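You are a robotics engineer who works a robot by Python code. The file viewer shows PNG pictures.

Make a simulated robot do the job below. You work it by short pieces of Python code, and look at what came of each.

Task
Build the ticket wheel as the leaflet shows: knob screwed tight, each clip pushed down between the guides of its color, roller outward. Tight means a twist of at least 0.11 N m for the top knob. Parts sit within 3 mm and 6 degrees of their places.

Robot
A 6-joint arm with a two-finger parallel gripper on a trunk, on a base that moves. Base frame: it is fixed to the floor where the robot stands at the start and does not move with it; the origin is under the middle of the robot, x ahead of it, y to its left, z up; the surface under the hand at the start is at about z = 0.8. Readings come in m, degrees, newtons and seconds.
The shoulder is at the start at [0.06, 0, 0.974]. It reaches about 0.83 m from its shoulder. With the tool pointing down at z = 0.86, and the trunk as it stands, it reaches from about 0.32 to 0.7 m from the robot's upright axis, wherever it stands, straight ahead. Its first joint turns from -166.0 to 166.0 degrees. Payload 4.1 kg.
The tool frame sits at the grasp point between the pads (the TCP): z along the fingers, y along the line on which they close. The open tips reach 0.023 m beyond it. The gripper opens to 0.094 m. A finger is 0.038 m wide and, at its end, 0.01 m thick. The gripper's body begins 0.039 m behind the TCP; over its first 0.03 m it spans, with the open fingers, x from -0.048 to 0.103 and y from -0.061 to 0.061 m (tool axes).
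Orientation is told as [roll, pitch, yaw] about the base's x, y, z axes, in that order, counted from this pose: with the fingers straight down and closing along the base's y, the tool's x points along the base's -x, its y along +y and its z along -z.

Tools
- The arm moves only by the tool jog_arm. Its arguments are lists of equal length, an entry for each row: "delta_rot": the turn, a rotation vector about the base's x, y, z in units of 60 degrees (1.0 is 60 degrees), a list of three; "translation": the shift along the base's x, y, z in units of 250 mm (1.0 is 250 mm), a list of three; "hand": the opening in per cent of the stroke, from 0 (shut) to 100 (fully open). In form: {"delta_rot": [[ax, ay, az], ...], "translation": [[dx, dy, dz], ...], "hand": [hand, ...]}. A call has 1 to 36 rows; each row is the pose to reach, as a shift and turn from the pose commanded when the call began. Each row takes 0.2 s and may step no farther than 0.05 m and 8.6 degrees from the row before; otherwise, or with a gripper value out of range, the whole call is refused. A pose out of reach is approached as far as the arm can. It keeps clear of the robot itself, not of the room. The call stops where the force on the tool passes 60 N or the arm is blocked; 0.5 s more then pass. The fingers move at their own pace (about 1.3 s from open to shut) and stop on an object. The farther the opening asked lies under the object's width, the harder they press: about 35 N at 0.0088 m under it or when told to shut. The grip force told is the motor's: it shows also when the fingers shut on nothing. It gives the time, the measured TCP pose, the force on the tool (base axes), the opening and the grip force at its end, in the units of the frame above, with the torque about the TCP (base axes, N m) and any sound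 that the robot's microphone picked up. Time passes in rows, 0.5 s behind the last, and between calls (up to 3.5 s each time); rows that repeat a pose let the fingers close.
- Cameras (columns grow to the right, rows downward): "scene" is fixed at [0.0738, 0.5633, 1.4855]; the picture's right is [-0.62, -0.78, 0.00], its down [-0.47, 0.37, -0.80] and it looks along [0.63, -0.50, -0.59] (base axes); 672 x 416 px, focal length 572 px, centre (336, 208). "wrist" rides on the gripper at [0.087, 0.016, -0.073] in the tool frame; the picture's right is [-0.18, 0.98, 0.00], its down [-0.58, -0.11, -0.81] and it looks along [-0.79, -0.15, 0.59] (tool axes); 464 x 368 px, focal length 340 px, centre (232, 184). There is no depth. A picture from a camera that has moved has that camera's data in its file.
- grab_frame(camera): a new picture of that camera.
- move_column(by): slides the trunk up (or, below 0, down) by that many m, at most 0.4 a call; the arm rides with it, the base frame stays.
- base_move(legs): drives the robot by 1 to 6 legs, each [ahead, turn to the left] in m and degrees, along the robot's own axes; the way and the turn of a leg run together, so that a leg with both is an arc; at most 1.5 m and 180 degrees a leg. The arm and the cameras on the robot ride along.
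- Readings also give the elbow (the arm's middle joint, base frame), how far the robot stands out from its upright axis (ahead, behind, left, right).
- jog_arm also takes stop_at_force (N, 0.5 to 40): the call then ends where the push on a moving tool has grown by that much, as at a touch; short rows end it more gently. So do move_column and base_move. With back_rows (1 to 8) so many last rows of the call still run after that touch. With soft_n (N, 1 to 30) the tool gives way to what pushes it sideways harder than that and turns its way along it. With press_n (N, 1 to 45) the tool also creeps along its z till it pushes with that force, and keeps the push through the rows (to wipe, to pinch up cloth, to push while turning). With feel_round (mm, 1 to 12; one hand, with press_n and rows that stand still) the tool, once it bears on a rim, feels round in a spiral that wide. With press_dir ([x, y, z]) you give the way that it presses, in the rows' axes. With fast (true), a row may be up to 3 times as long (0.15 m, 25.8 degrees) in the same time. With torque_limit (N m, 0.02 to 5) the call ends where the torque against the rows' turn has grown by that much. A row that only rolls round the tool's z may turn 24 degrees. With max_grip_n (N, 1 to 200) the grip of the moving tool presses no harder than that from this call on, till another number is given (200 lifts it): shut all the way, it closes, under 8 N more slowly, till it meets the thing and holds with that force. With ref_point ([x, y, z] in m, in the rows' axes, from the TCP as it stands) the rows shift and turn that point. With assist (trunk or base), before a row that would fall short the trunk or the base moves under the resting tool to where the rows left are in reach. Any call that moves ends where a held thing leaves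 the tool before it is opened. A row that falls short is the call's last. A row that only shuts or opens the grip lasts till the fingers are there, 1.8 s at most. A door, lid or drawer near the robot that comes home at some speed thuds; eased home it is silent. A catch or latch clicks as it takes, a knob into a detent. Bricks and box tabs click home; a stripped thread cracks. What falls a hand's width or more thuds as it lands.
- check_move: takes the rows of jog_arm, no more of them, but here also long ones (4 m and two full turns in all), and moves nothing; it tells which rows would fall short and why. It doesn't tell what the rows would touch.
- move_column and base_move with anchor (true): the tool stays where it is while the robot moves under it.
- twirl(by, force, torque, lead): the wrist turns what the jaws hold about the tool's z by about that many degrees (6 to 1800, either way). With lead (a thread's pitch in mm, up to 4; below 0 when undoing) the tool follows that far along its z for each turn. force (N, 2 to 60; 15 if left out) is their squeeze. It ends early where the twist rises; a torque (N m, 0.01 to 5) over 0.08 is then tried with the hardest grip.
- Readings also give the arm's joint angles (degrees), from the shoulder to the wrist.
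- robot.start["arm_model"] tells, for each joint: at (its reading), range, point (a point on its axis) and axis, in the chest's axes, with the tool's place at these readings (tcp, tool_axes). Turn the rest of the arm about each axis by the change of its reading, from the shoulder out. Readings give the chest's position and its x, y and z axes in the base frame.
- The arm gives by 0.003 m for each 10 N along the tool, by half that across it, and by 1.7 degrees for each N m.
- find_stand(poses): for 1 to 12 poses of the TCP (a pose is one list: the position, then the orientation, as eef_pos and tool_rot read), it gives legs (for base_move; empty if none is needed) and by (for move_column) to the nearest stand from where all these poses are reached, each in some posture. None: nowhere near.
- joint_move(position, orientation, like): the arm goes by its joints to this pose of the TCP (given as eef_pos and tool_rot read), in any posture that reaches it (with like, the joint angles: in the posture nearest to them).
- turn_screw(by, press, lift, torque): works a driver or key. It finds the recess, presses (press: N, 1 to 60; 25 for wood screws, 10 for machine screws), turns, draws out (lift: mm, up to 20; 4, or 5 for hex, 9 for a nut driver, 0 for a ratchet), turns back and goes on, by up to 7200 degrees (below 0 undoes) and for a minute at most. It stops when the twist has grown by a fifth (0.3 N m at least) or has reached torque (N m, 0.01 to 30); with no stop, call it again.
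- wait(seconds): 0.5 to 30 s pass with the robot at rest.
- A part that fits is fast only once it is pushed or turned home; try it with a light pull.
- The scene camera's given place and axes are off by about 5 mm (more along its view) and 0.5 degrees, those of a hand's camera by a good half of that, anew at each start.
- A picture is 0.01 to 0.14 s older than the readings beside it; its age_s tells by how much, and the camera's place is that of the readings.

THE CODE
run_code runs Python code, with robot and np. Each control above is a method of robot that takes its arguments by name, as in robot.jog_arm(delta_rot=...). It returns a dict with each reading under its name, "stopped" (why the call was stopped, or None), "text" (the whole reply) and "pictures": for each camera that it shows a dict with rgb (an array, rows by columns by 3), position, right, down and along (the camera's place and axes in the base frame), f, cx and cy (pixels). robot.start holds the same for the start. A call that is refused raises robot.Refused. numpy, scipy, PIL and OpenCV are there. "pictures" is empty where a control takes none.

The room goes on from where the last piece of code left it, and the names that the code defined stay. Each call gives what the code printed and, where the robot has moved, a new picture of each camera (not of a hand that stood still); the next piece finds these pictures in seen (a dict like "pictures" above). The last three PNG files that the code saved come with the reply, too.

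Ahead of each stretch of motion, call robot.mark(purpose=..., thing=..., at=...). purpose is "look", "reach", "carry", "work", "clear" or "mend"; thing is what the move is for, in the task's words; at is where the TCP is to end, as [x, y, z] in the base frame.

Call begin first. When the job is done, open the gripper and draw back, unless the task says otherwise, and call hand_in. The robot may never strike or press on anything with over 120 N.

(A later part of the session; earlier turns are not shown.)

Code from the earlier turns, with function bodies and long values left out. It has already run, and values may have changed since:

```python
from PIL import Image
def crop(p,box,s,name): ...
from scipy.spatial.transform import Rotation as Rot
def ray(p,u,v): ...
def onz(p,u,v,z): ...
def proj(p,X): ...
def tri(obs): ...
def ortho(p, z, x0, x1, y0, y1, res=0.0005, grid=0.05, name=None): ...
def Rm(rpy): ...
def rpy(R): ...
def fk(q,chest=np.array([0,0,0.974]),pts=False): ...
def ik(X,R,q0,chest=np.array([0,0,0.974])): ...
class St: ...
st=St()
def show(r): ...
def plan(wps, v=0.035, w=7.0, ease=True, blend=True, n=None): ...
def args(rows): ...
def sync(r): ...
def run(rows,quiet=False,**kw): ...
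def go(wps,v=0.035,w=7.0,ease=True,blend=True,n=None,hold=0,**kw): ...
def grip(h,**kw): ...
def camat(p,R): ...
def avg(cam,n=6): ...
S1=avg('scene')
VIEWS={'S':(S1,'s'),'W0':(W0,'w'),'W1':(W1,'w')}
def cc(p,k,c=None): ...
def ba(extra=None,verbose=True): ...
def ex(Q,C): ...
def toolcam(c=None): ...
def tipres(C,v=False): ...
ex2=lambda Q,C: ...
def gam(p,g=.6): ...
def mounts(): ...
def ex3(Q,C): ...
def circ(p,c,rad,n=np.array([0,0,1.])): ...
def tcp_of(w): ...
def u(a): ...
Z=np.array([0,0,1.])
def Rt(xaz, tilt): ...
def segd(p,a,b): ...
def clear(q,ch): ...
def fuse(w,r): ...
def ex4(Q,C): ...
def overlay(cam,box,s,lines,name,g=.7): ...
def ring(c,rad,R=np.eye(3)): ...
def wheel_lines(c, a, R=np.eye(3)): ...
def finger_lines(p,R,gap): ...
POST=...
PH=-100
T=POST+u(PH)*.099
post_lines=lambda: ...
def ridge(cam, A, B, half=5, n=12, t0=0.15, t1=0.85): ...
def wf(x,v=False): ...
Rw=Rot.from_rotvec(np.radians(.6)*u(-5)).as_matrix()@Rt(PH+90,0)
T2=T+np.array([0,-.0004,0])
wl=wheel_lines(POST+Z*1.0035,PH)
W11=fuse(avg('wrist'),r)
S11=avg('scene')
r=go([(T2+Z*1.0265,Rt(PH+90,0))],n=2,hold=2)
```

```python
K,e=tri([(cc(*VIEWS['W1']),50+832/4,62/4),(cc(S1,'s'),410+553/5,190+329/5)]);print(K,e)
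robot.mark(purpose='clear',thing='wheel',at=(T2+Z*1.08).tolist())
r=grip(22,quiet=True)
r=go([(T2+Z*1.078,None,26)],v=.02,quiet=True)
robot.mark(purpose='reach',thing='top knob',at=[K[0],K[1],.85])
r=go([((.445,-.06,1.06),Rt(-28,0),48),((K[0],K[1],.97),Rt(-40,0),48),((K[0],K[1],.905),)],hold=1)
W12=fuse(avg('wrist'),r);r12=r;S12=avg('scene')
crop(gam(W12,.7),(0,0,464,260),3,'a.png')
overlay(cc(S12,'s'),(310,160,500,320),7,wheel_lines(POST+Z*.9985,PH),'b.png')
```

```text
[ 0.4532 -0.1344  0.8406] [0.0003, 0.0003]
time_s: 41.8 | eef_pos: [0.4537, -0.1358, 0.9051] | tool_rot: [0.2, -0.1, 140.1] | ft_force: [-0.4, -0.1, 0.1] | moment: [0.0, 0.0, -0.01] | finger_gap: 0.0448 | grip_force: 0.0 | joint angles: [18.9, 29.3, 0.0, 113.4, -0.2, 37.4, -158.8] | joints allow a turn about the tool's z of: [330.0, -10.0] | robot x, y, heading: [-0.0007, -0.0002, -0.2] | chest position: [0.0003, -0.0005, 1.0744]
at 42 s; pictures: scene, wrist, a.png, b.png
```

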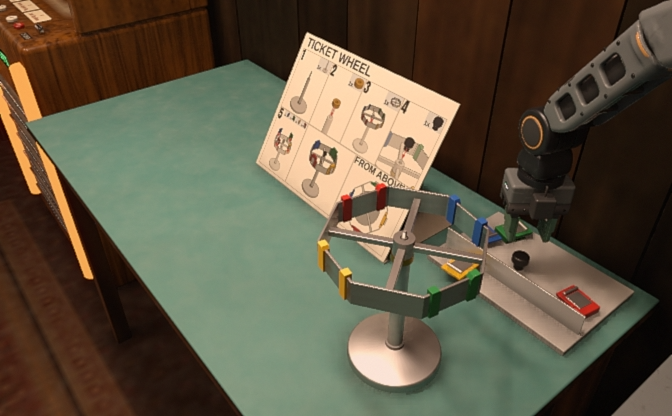

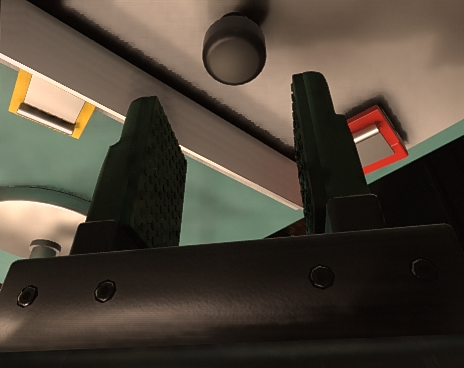

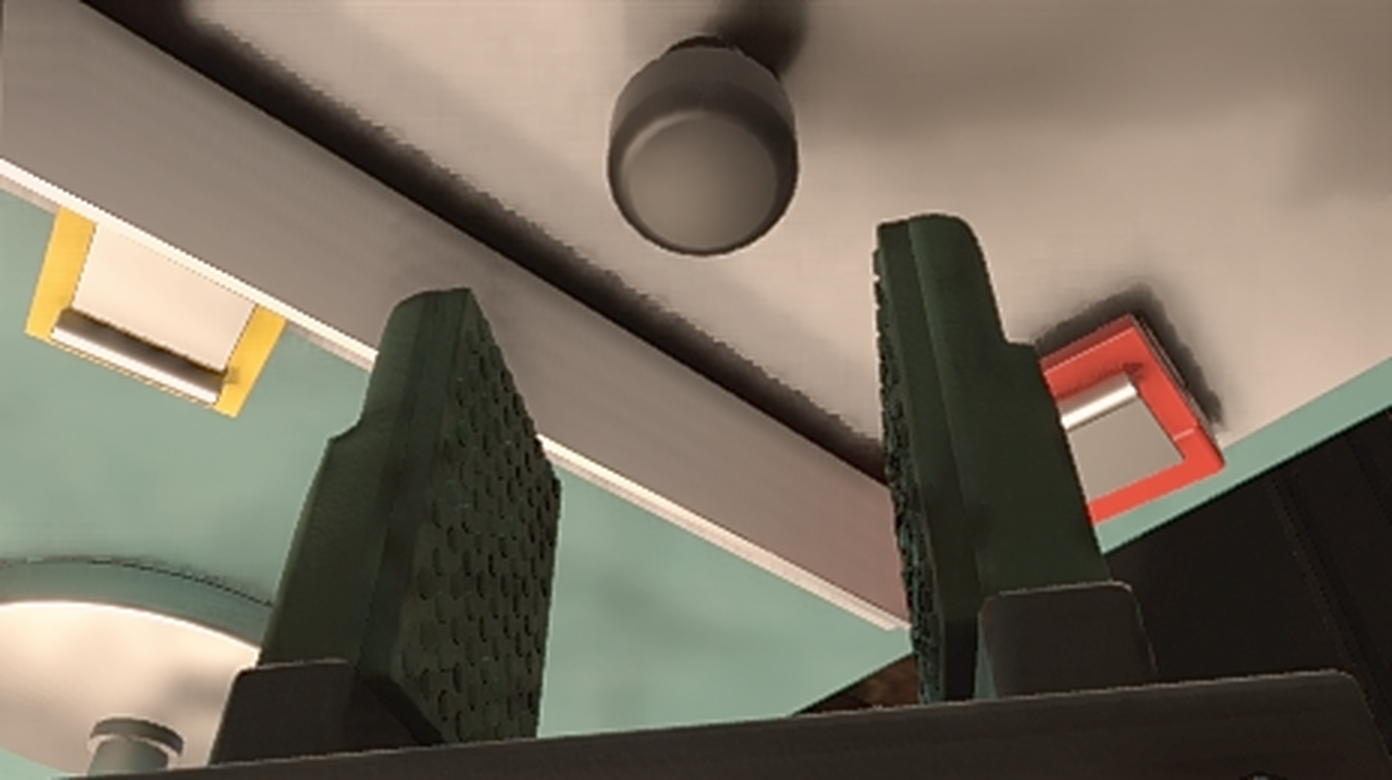

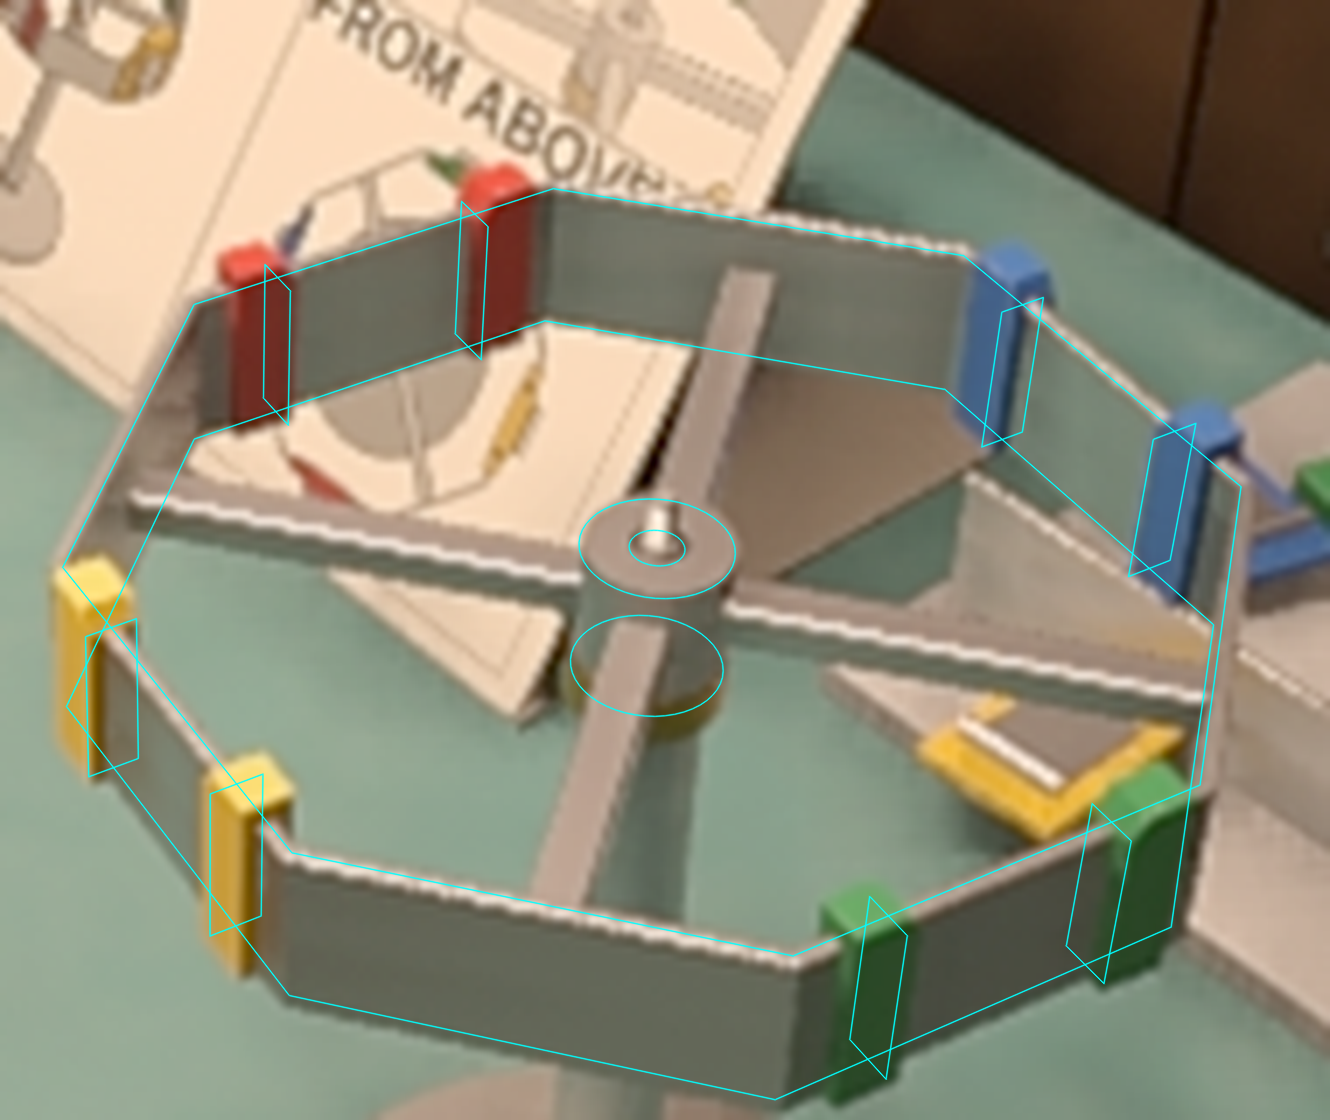

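```python
c12=cc(W12,'w');c1=cc(*VIEWS['W1']);cs=cc(S12,'s')
K,e=tri([(c1,50+832/4,66/4),(c12,700/3,178/3),(cs,410+553/5,190+329/5)]);print(K,e)
def knob_lines(c,R=np.eye(3)): return [ring(c+R[:,2]*z,rad,R) for z,rad in((0,.007),(.014,.0135),(.026,.0135),(.029,.0105))]
kl=knob_lines(np.r_[K[:2],.8139])
a=overlay(c12,(180,0,290,110),4,kl,None);b=overlay(c1,(220,0,293,73),6.03,kl,None);c=overlay(cs,(501,240,541,280),11,kl,None)
Image.fromarray(np.hstack([a[:440,:440],b[:440,:440],c[:440,:440]])).save('a.png')
```

```text
[ 0.4529 -0.1342  0.8413] [0.0003, 0.0007, 0.0005]
at 42 s; pictures: a.png
```

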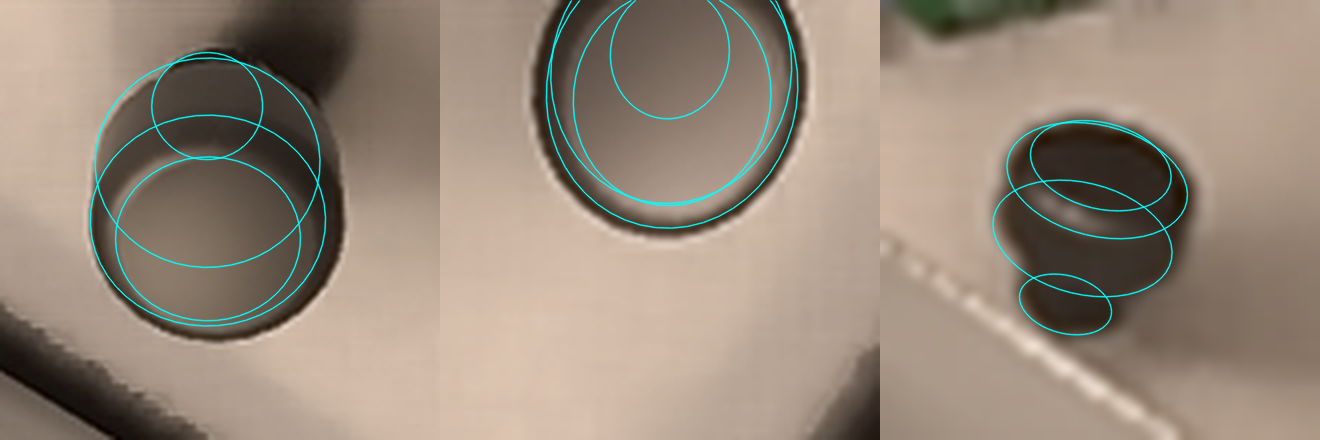

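```python
robot.mark(purpose='reach',thing='top knob',at=[.4526,-.1346,.846])
r=go([((.4526,-.1346,.88),),((.4526,-.1346,.846),None,42)],v=.014,quiet=True)
r=grip(0,max_grip_n=25)
W13=fuse(avg('wrist'),r);r13=r
def knob_lines(c,R=np.eye(3)): return [ring(c+R[:,2]*z,rad,R) for z,rad in((0,.0075),(.016,.0148),(.026,.0148),(.029,.012))]
print(W13['tcp'])
overlay(cc(W13,'w'),(140,40,340,240),5,knob_lines(np.r_[W13['tcp'][:2],.8139]),'a.png',g=.5)
```

```text
time_s: 45.1 | eef_pos: [0.4547, -0.1344, 0.8452] | tool_rot: [0.2, -0.1, 140.2] | ft_force: [-0.1, -0.4, 0.1] | mean force: [0.18, 0.08, 0.0] | moment: [-0.01, 0.04, 0.01] | finger_gap: 0.0286 | grip_force: 20.9 | joint angles: [18.8, 37.7, 0.0, 112.8, -0.3, 29.7, -158.7] | joints allow a turn about the tool's z of: [330.0, -10.0] | robot x, y, heading: [-0.0007, -0.0002, -0.2] | chest position: [0.0004, -0.0005, 1.0743]
[ 0.4544 -0.1333  0.8453]
at 45 s; pictures: scene, wrist, a.png
```

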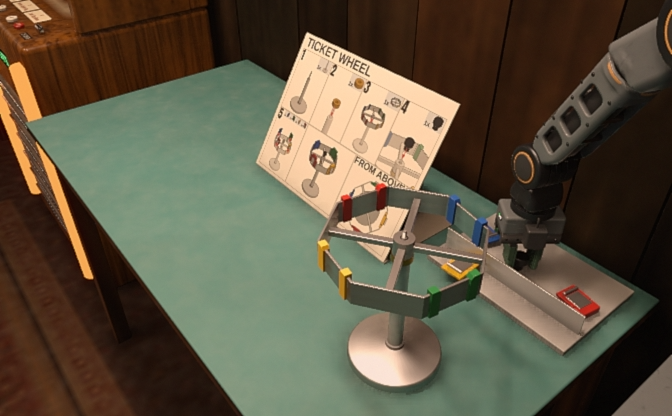

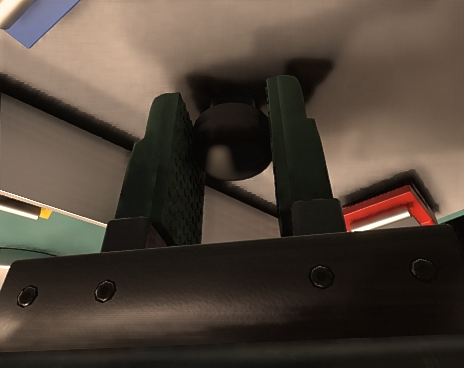

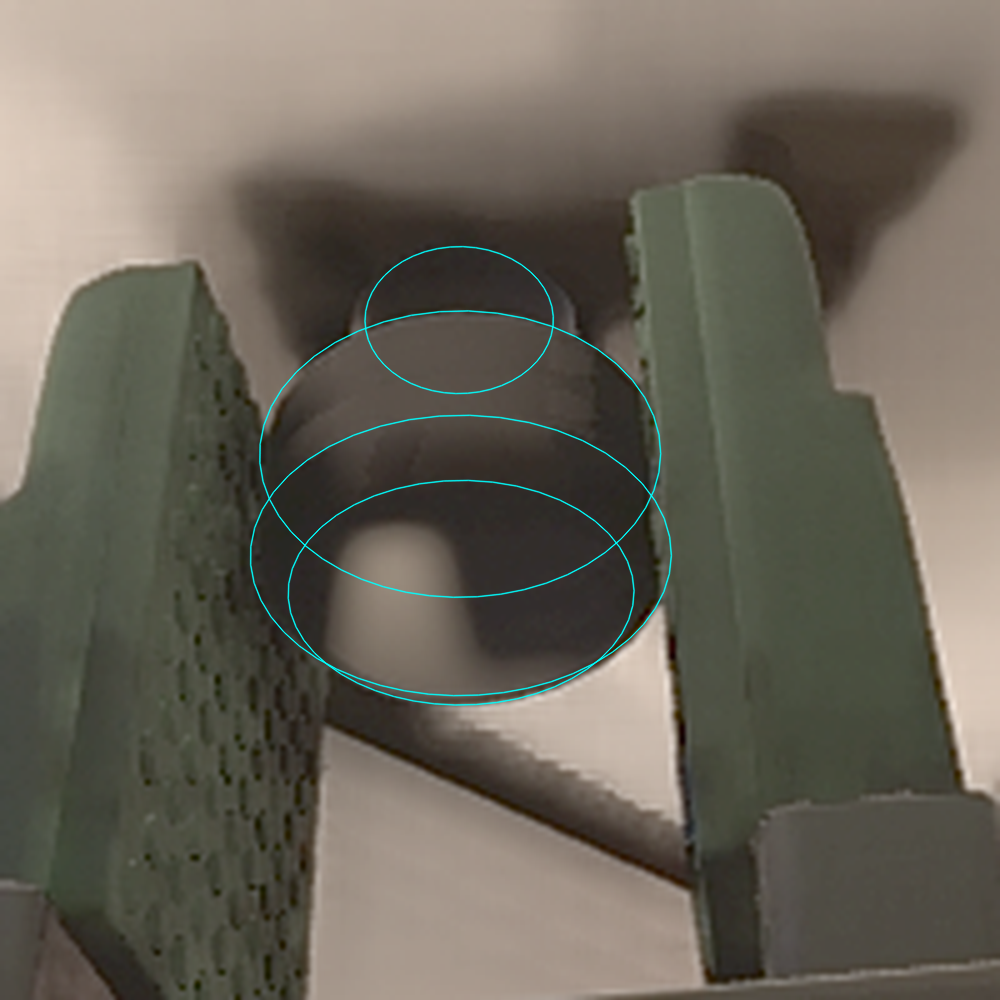

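```python
st.p=st.p+np.array([.0008,-.0002,0]);st.R=Rot.from_euler('xyz',[.15,-.07,.1],degrees=True).as_matrix()@st.R
robot.mark(purpose='carry',thing='top knob onto the thread',at=(POST+Z*1.07).tolist())
r=go([((.4535,-.134,.92),),((.454,-.075,1.07),Rt(-28,0)),((.455,.03,1.11),Rt(-14,0)),((.4565,.13,1.108),Rt(0,0)),(POST+Z*1.09,)],hold=2)
W14=fuse(avg('wrist'),r);r14=r;S14=avg('scene');print(W14['tcp'],rpy(W14['R']))
def knob_lines(c,R=np.eye(3)): return [ring(c+R[:,2]*z,rad,R) for z,rad in((0,.009),(.016,.0148),(.026,.0148))]
overlay(cc(W14,'w'),(140,10,340,210),5,knob_lines(W14['tcp']+W14['R'][:,2]*.0314)+[(ring(POST+Z*1.0388,.0022),(255,255,0)),(ring(POST+Z*1.029,.014),(255,255,0))],'a.png',g=.6)
overlay(cc(S14,'s'),(360,170,450,270),9,knob_lines(W14['tcp']+W14['R'][:,2]*.0314)+post_lines(),'b.png',g=.6)
```

```text
time_s: 48.8 | eef_pos: [0.4563, 0.1534, 1.09] | tool_rot: [0.1, 0.0, 179.7] | ft_force: [0.3, 0.5, -0.2] | mean force: [0.08, -0.01, -0.07] | moment: [0.01, -0.01, -0.01] | finger_gap: 0.0287 | grip_force: 21.3 | joint angles: [-21.4, 12.5, 0.0, 101.5, -0.1, 66.2, -158.4] | joints allow a turn about the tool's z of: [330.0, -10.0] | robot x, y, heading: [-0.0007, -0.0002, -0.2] | chest position: [0.0004, -0.0005, 1.0744]
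[0.4559 0.155  1.0904] [  0.1105  -0.0307 179.7104]
at 49 s; pictures: scene, wrist, a.png, b.png
```

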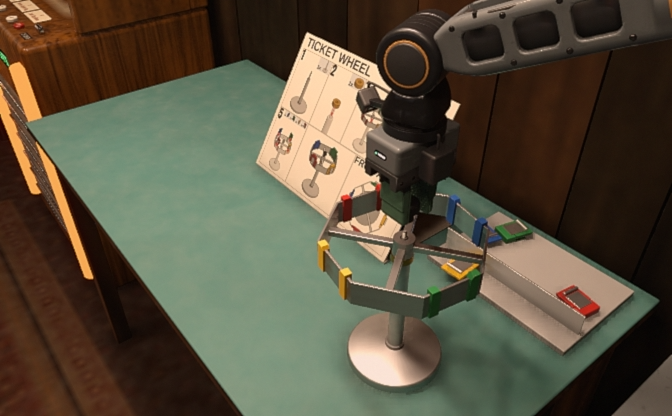

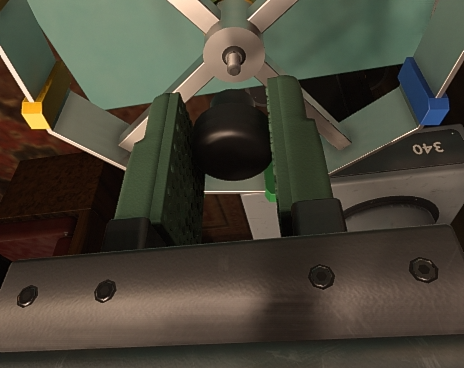

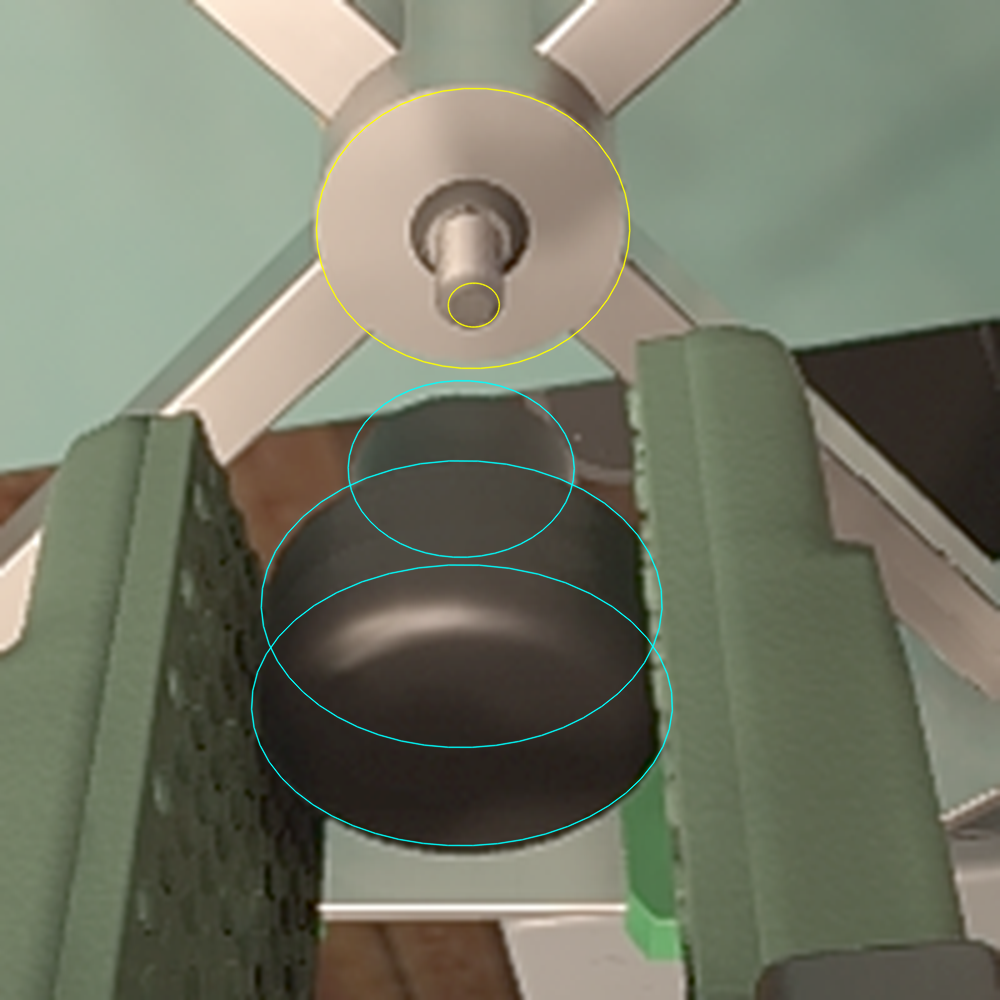

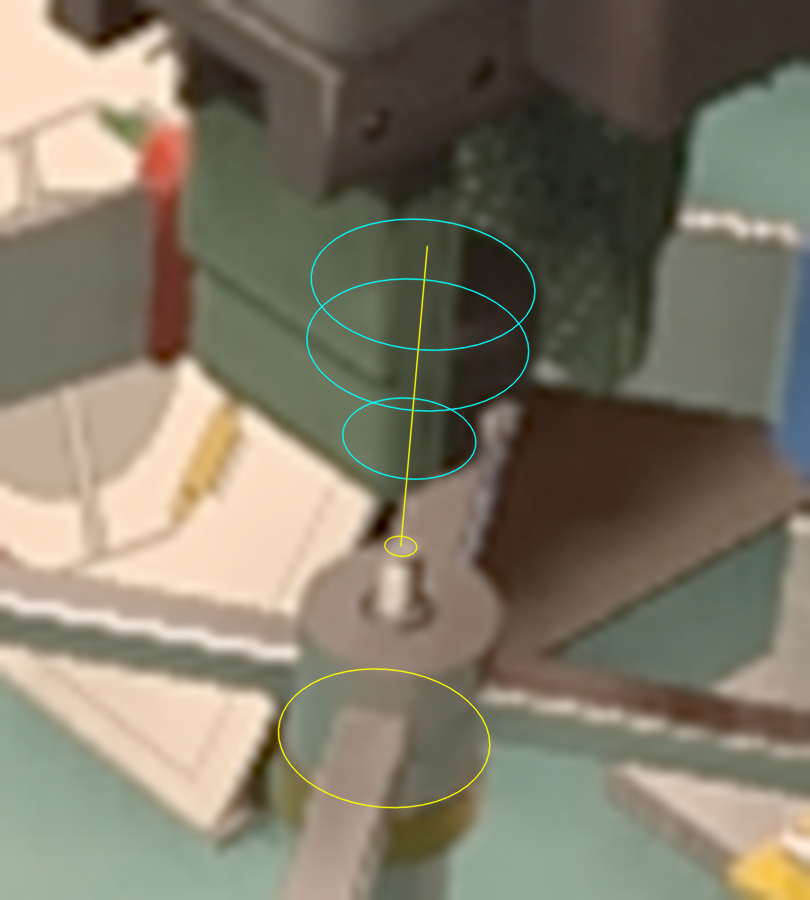

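```python
KP=POST+np.array([.0008,-.0009,0])
r=go([(KP+Z*1.078,),(KP+Z*1.060,)],v=.003,stop_at_force=4)
W15=fuse(avg('wrist'),r);r15=r;print(W15['tcp'],rpy(W15['R']))
overlay(cc(W15,'w'),(140,10,340,210),5,knob_lines(W15['tcp']+W15['R'][:,2]*.0314)+[(ring(POST+Z*1.029,.014),(255,255,0))],'a.png',g=.6)
```

```text
STOPPED: stopped in row 12: the force on the tool changed by as much as was asked; the commanded pose now lies on the row's line, as far along as the tool got
time_s: 51.8 | eef_pos: [0.4572, 0.1538, 1.0641] | tool_rot: [0.1, 0.0, 179.7] | ft_force: [2.6, 2.6, 0.3] | moment: [0.0, -0.01, 0.0] | finger_gap: 0.0287 | grip_force: 21.1 | joint angles: [-21.1, 14.2, 0.0, 103.9, -0.1, 61.9, -158.6] | joints allow a turn about the tool's z of: [330.0, -10.0] | robot x, y, heading: [-0.0007, -0.0002, -0.2] | chest position: [0.0006, -0.0002, 1.0743] | stopped in row 12: the force on the tool changed by as much as was asked; the commanded pose now lies on the row's line, as far along as the tool got
[0.4572 0.1546 1.0642] [  0.157    0.0157 179.7932]
at 52 s; pictures: scene, wrist, a.png
```

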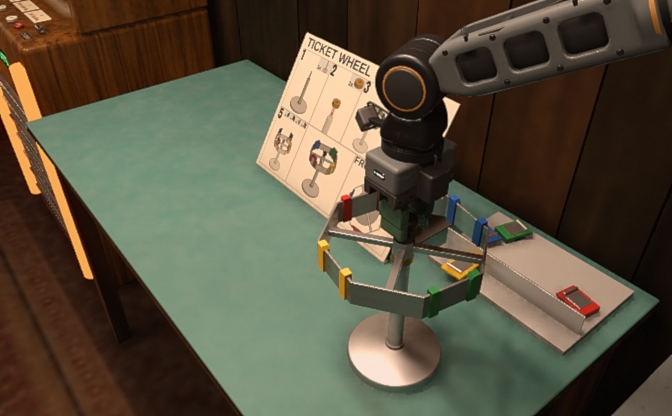

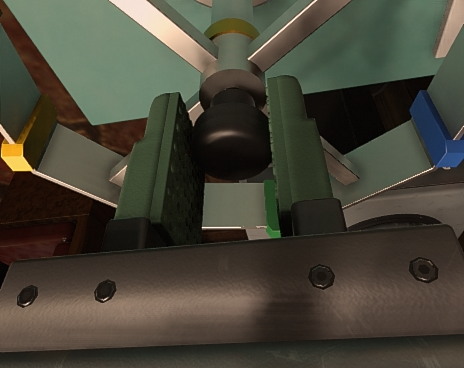

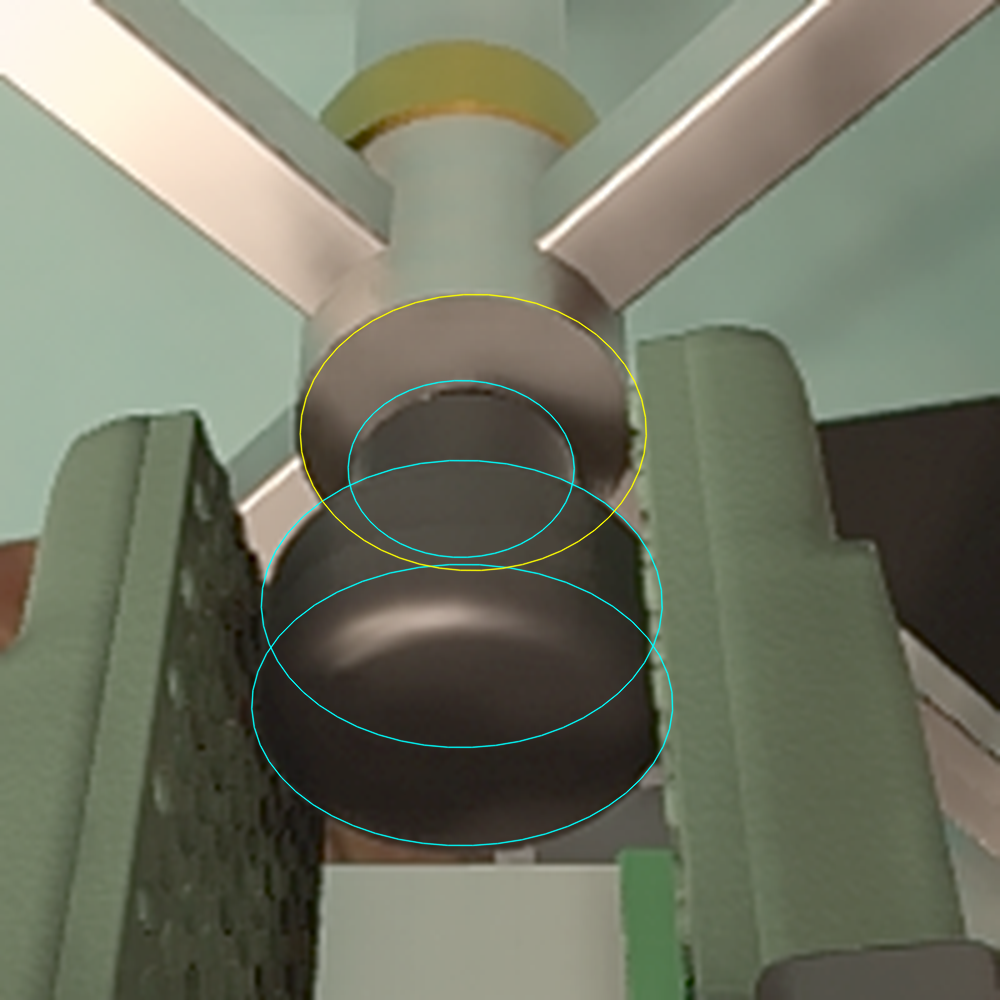

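```python
robot.mark(purpose='work',thing='top knob, screw it on',at=(POST+Z*1.061).tolist())
st.R=Rt(0,0);st.p=np.r_[KP[:2],1.0641]
def turn(deg,step=16,dp=(0,0,0),h=None,hold=0,**kw):
    n=int(np.ceil(abs(deg)/step));wt=np.ones(n+2);wt[0]=wt[-1]=.4;f=np.cumsum(wt)/wt.sum();dp=np.array(dp,float)
    rows=[(st.p+np.r_[dp[:2]*min(1,4*x),dp[2]*x],Rot.from_rotvec(st.R[:,2]*np.radians(deg)*x).as_matrix()@st.R,st.h if h is None else h) for x in f]
    return run(rows+[rows[-1]]*hold,**kw)
r=turn(322,dp=(.0002,.0004,0),press_n=4,torque_limit=0.07,hold=2)
W16=fuse(avg('wrist'),r);print(W16['tcp'],rpy(W16['R']))
overlay(cc(W16,'w'),(140,10,340,210),5,knob_lines(W16['tcp']+W16['R'][:,2]*.0314)+[(ring(POST+Z*1.029,.014),(255,255,0))],'a.png',g=.6)
```

```text
time_s: 57.0 | eef_pos: [0.4568, 0.1537, 1.0632] | tool_rot: [0.1, 0.4, -141.8] | ft_force: [0.0, 3.2, 5.8] | mean force: [-0.13, 3.55, 3.29] | moment: [0.0, 0.07, 0.03] | finger_gap: 0.0287 | grip_force: 20.7 | joint angles: [-21.1, 14.2, 0.0, 104.1, 0.1, 61.4, 163.0] | joints allow a turn about the tool's z of: [10.0, -330.0] | robot x, y, heading: [-0.0007, -0.0002, -0.2] | chest position: [0.0001, -0.0001, 1.0744]
[0.4564 0.1551 1.0628] [   0.0993    0.4539 -141.8637]
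at 57 s; pictures: scene, wrist, a.png
```

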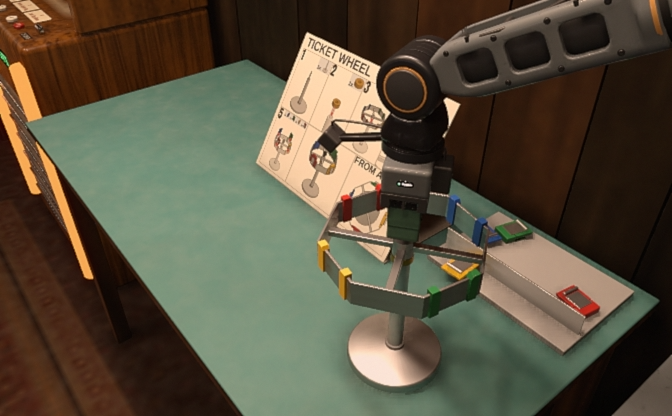

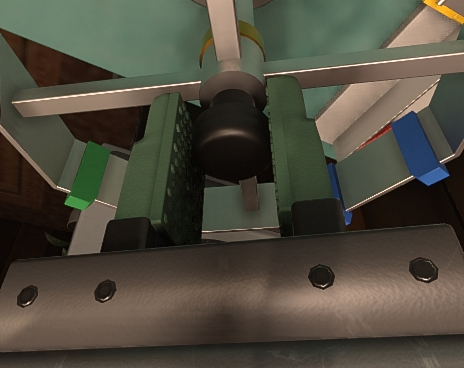

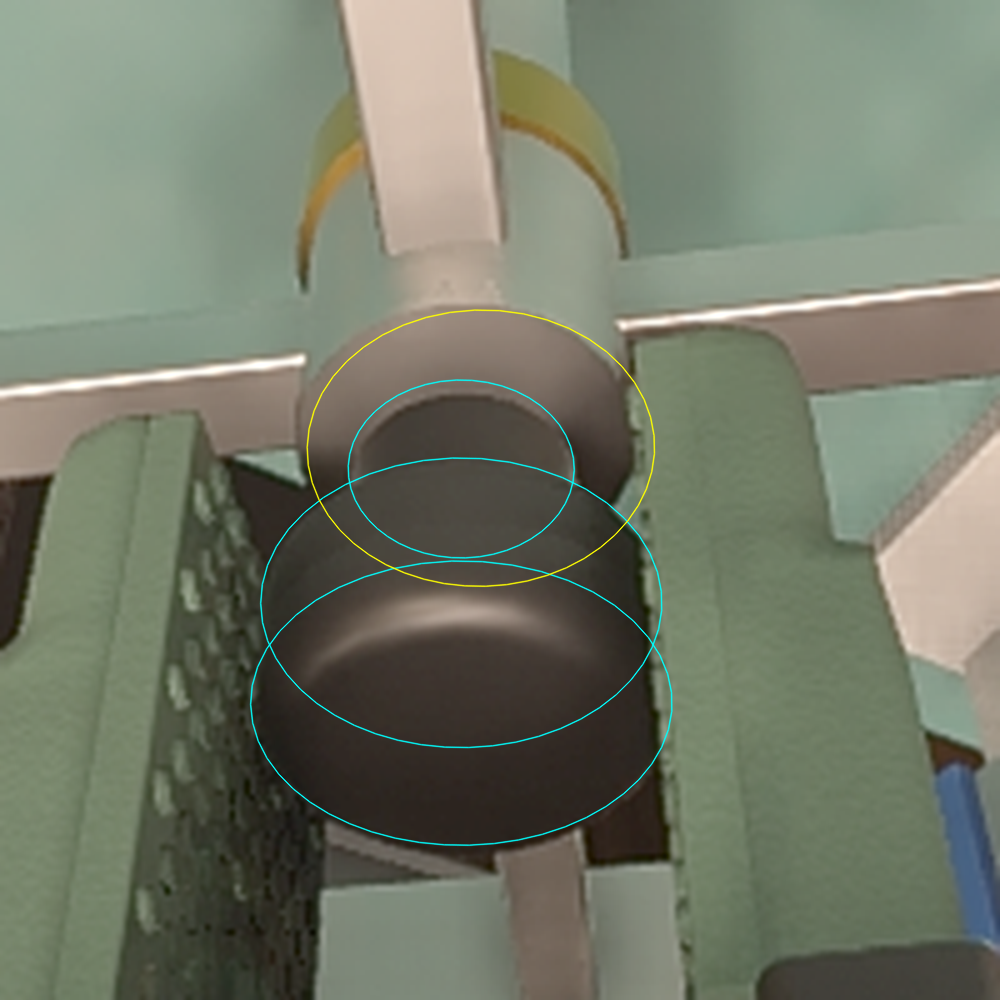

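```python
YAW=-322
def stroke(back,fwd,dp=(0,0,0),tl=0.07,step=16):
    global YAW
    st.R=Rt(YAW,0);grip(42,quiet=True)
    turn(-back,step=23,dp=np.array(dp)+Z*.0008,quiet=True);YAW+=back
    r=grip(0,max_grip_n=25)
    j0=r['joint angles'][6]
    r=turn(fwd,step=step,press_n=3,torque_limit=tl,hold=1)
    YAW-=fwd if not r['stopped'] else r['joint angles'][6]-j0
    return r
r=stroke(326,328,dp=(0,.0005,0))
W16=fuse(avg('wrist'),r);print(W16['tcp'],rpy(W16['R']))
overlay(cc(W16,'w'),(140,10,340,210),5,knob_lines(W16['tcp']+W16['R'][:,2]*.0314)+[(ring(POST+Z*1.029,.014),(255,255,0))],'a.png',g=.6)
```

```text
time_s: 64.0 | eef_pos: [0.4565, 0.1538, 1.0613] | tool_rot: [0.2, -0.2, -176.0] | ft_force: [-0.7, 0.5, -0.2] | mean force: [-0.44, 0.14, -0.02] | moment: [-0.04, 0.0, 0.04] | finger_gap: 0.0285 | grip_force: 20.9 | joint angles: [-21.2, 14.5, 0.0, 103.9, -0.2, 61.8, -162.7] | joints allow a turn about the tool's z of: [330.0, -10.0] | robot x, y, heading: [-0.0007, -0.0002, -0.2] | chest position: [0.0005, -0.0003, 1.0743]
time_s: 69.1 | eef_pos: [0.4576, 0.1548, 1.0602] | tool_rot: [0.1, 0.3, -144.0] | ft_force: [-2.3, 0.8, 3.2] | moment: [-0.03, 0.06, 0.0] | finger_gap: 0.0285 | grip_force: 21.2 | joint angles: [-21.2, 14.3, 0.0, 104.3, 0.0, 61.0, 165.2] | joints allow a turn about the tool's z of: [0.0, -330.0] | robot x, y, heading: [-0.0007, -0.0002, -0.2] | chest position: [-0.0001, -0.0004, 1.0744]
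[0.4563 0.1549 1.0604] [   0.1077    0.2886 -143.9799]
at 69 s; pictures: scene, wrist, a.png
```

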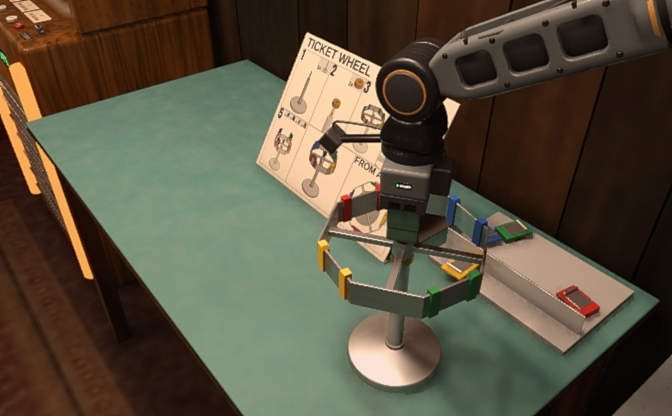

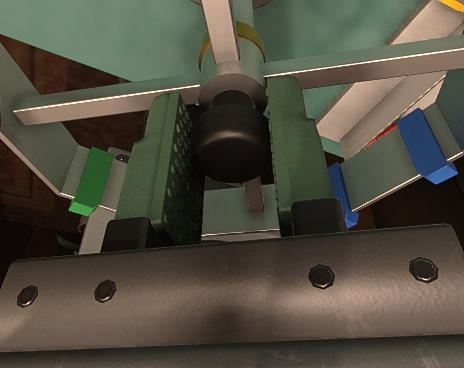

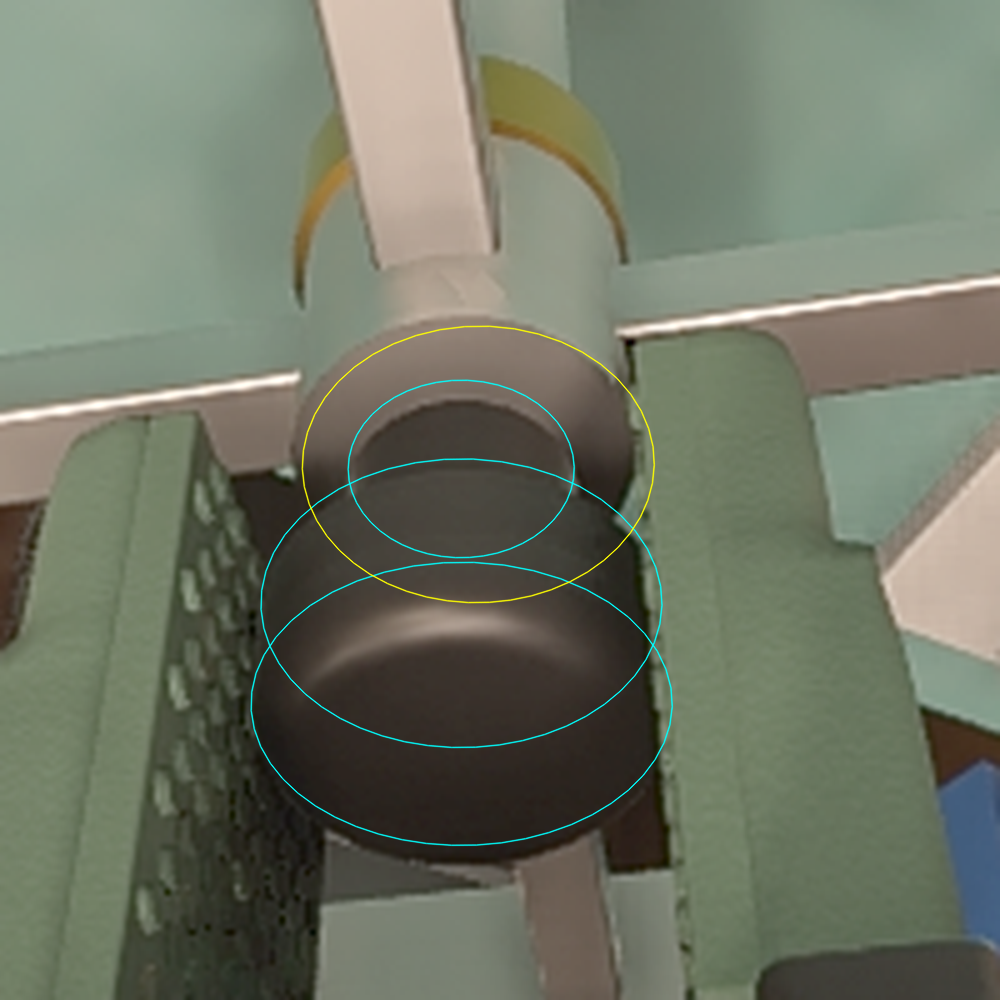

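```python
for i in range(2):
    r=stroke(328,328,dp=(-.0001,0,.0009),tl=0.06,step=14)
    if r['stopped']: break
W16=fuse(avg('wrist'),r);print(W16['tcp'],rpy(W16['R']),YAW)
overlay(cc(W16,'w'),(140,10,340,210),5,[],'a.png',g=.6)
```

```text
time_s: 76.3 | eef_pos: [0.4575, 0.1529, 1.0602] | tool_rot: [0.3, -0.2, -176.1] | ft_force: [-0.2, -0.2, -0.9] | mean force: [-0.37, -0.21, -0.03] | moment: [-0.02, -0.01, -0.02] | finger_gap: 0.0281 | grip_force: 22.5 | joint angles: [-21.3, 14.6, 0.0, 104.1, -0.2, 61.5, -162.5] | joints allow a turn about the tool's z of: [330.0, -10.0] | robot x, y, heading: [-0.0007, -0.0002, -0.2] | chest position: [0.0005, -0.0004, 1.0743]
time_s: 82.0 | eef_pos: [0.4574, 0.1537, 1.0594] | tool_rot: [0.2, 0.0, -144.2] | ft_force: [-0.7, 0.4, 2.7] | moment: [0.0, 0.04, 0.02] | finger_gap: 0.0281 | grip_force: 22.7 | joint angles: [-21.3, 14.5, 0.0, 104.4, -0.2, 61.0, 165.7] | joints allow a turn about the tool's z of: [0.0, -330.0] | robot x, y, heading: [-0.0007, -0.0002, -0.2] | chest position: [0.0002, -0.0005, 1.0744]
time_s: 88.8 | eef_pos: [0.4559, 0.1535, 1.0589] | tool_rot: [0.4, -0.1, -176.1] | ft_force: [0.6, -0.1, 0.4] | mean force: [-0.09, -0.07, 0.12] | moment: [0.01, -0.02, 0.0] | finger_gap: 0.0282 | grip_force: 20.8 | joint angles: [-21.3, 14.7, 0.0, 104.3, -0.4, 61.2, -162.4] | joints allow a turn about the tool's z of: [330.0, -10.0] | robot x, y, heading: [-0.0007, -0.0002, -0.2] | chest position: [0.0004, -0.0004, 1.0743]
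time_s: 94.4 | eef_pos: [0.4569, 0.1541, 1.0575] | tool_rot: [0.3, 0.1, -144.0] | ft_force: [1.0, 1.6, 3.4] | moment: [-0.17, -0.14, 0.0] | finger_gap: 0.0282 | grip_force: 21.4 | joint angles: [-21.3, 14.5, 0.0, 104.7, -0.3, 60.6, 165.5] | joints allow a turn about the tool's z of: [0.0, -330.0] | robot x, y, heading: [-0.0007, -0.0002, -0.2] | chest position: [0.0004, -0.0001, 1.0744]
[0.4567 0.1549 1.0576] [   0.3902    0.1388 -144.0031] -324
at 94 s; pictures: scene, wrist, a.png
```

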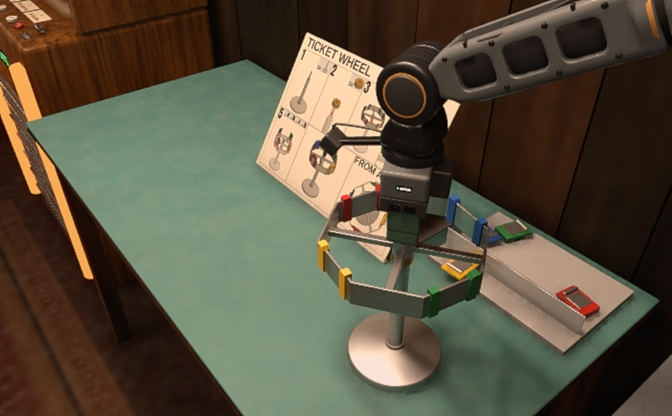

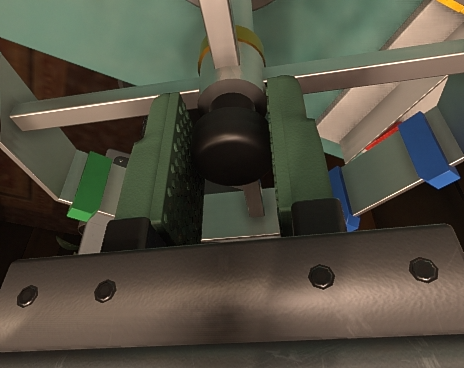

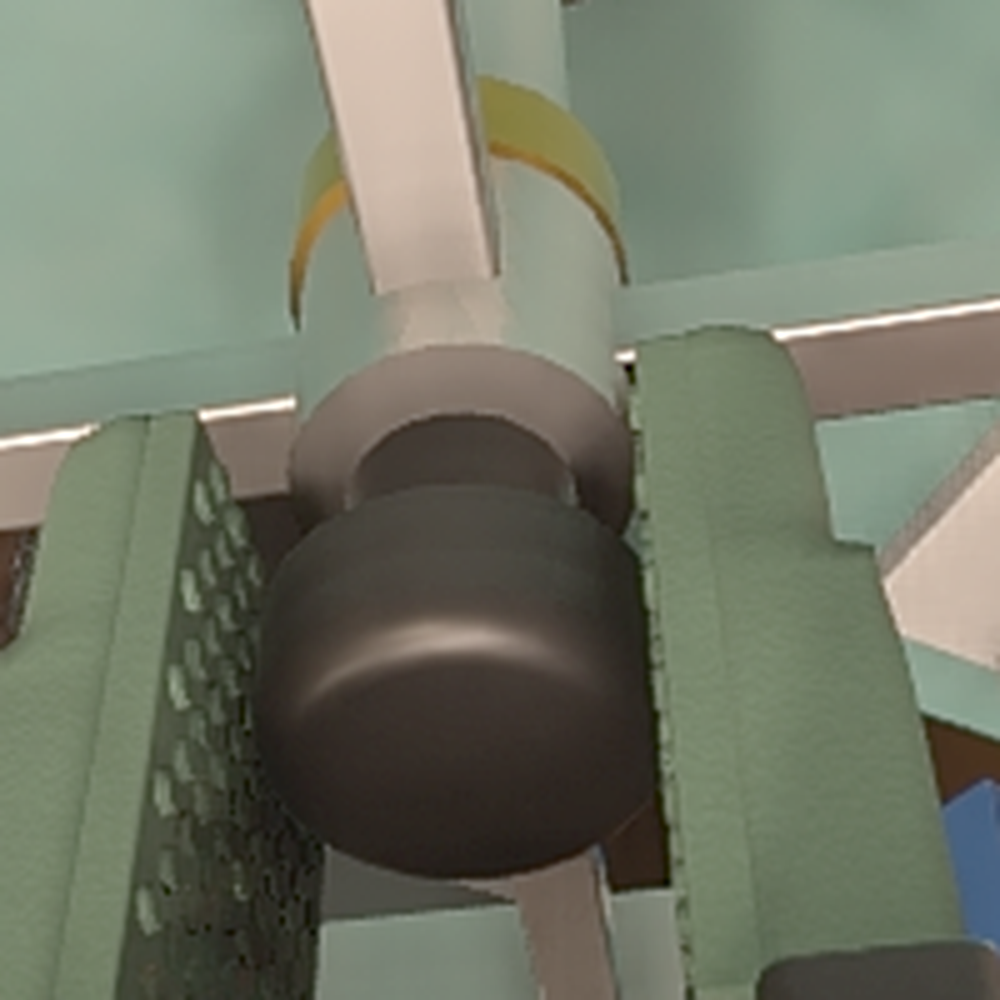

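```python
def stroke(back,fwd,dp=(0,0,0),tl=0.07,step=16,fix=(0,0,0)):
    global YAW
    st.R=Rot.from_euler('xyz',fix,degrees=True).as_matrix()@Rt(YAW,0);grip(42,quiet=True)
    n=int(np.ceil(back/23));wt=np.ones(n+2);wt[0]=wt[-1]=.3;f=np.cumsum(wt)/wt.sum()
    run([(st.p+(np.array(dp)+Z*.0008)*x,Rt(YAW+back*x,0),42) for x in f],quiet=True);YAW+=back
    r=grip(0,max_grip_n=200)
    j0=r['joint angles'][6]
    r=turn(fwd,step=step,press_n=3,torque_limit=tl,hold=1)
    YAW-=fwd if not r['stopped'] else r['joint angles'][6]-j0
    return r
r=stroke(328,328,dp=(0,0,.0015),tl=0.06,step=10.5,fix=(.3,0,0))
W16=fuse(avg('wrist'),r);print(W16['tcp'],rpy(W16['R']),YAW)
overlay(cc(W16,'w'),(140,10,340,210),5,[],'a.png',g=.6)
```

```text
time_s: 99.8 | eef_pos: [0.4576, 0.1531, 1.0591] | tool_rot: [0.5, -0.2, -176.0] | ft_force: [0.0, 0.6, -0.1] | mean force: [-0.01, 0.11, -0.02] | moment: [0.0, 0.01, 0.02] | finger_gap: 0.0282 | grip_force: 35.0 | joint angles: [-21.4, 14.8, 0.0, 104.1, -0.5, 61.5, -162.5] | joints allow a turn about the tool's z of: [330.0, -10.0] | robot x, y, heading: [-0.0007, -0.0002, -0.2] | chest position: [0.0004, -0.0004, 1.0743]
STOPPED: stopped in row 14: the torque grew by the amount asked; the commanded pose is now the measured one
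time_s: 103.0 | eef_pos: [0.4564, 0.1524, 1.0585] | tool_rot: [0.6, -0.2, 69.5] | ft_force: [-0.2, -0.4, 0.7] | moment: [-0.02, 0.0, -0.08] | finger_gap: 0.0282 | grip_force: 34.8 | joint angles: [-20.9, 14.7, 0.0, 104.3, 0.6, 61.4, -48.9] | joints allow a turn about the tool's z of: [220.0, -120.0] | robot x, y, heading: [-0.0007, -0.0002, -0.2] | chest position: [0.0004, -0.0004, 1.0743] | stopped in row 14: the torque grew by the amount asked; the commanded pose is now the measured one
[0.4568 0.153  1.0582] [ 0.5989 -0.1943 69.5041] -109.6
at 103 s; pictures: scene, wrist, a.png
```

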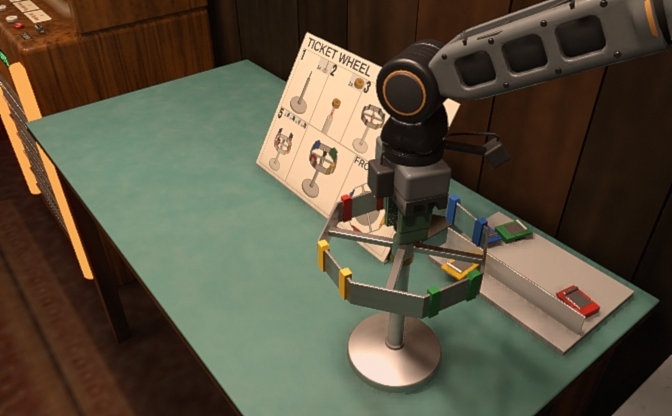

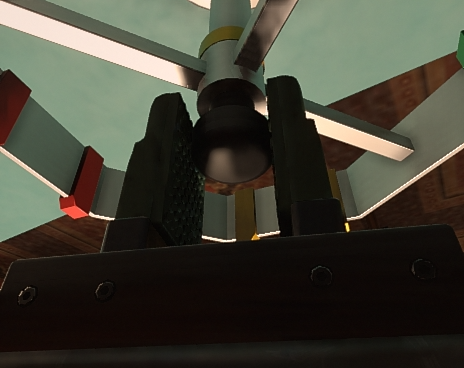

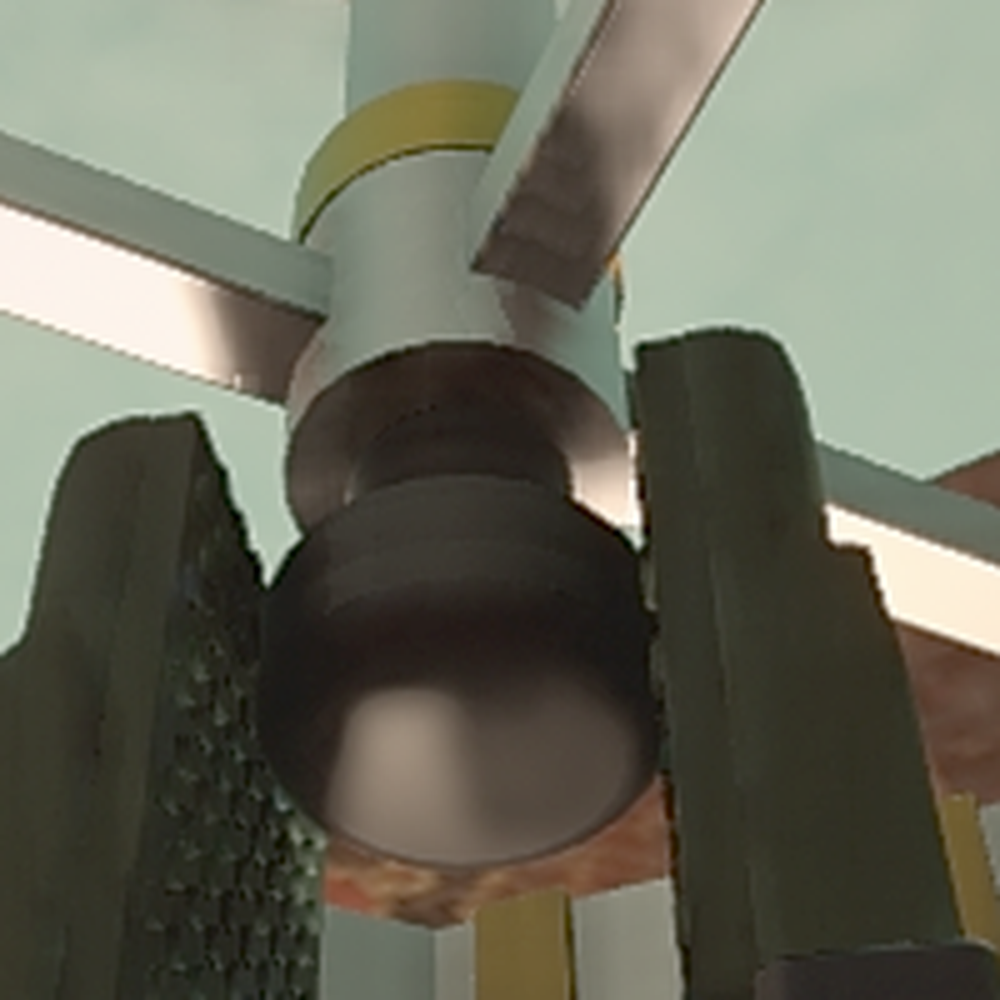

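```python
robot.mark(purpose='work',thing='top knob, tighten',at=st.p.tolist())
def mom(n=10):
    L=[robot.grab_frame(camera='wrist') for i in range(n)]
    return [x.get('moment') for x in L]
print(robot.grab_frame(camera='wrist').keys())
for i in range(8):
    rows=[(st.p,Rot.from_rotvec(-Z*np.radians(a)).as_matrix()@st.R,0) for a in(1.5,3)]
    r=run(rows,quiet=True);print(r['time_s'],r['tool_rot'],r['moment'],r['ft_force'],[l for l in r['text'].split('\n') if 'sound' in l or 'hear' in l])
    if r['moment'][2]>0.16: break
```

```text
dict_keys(['stopped', 'text', 'taken', 'pictures'])
103.7 [0.7, -0.2, 66.8] [0.01, 0.02, 0.09] [0.1, -0.8, -0.8] []
104.3 [0.7, -0.2, 63.9] [0.01, 0.01, 0.15] [0.0, -0.6, -0.4] []
104.9 [0.6, -0.3, 60.9] [-0.02, -0.02, 0.14] [-1.8, 0.9, 0.2] []
105.5 [0.6, -0.1, 58.0] [0.0, -0.04, 0.17] [-3.5, 0.5, 0.6] []
at 105 s; pictures: scene, wrist
```

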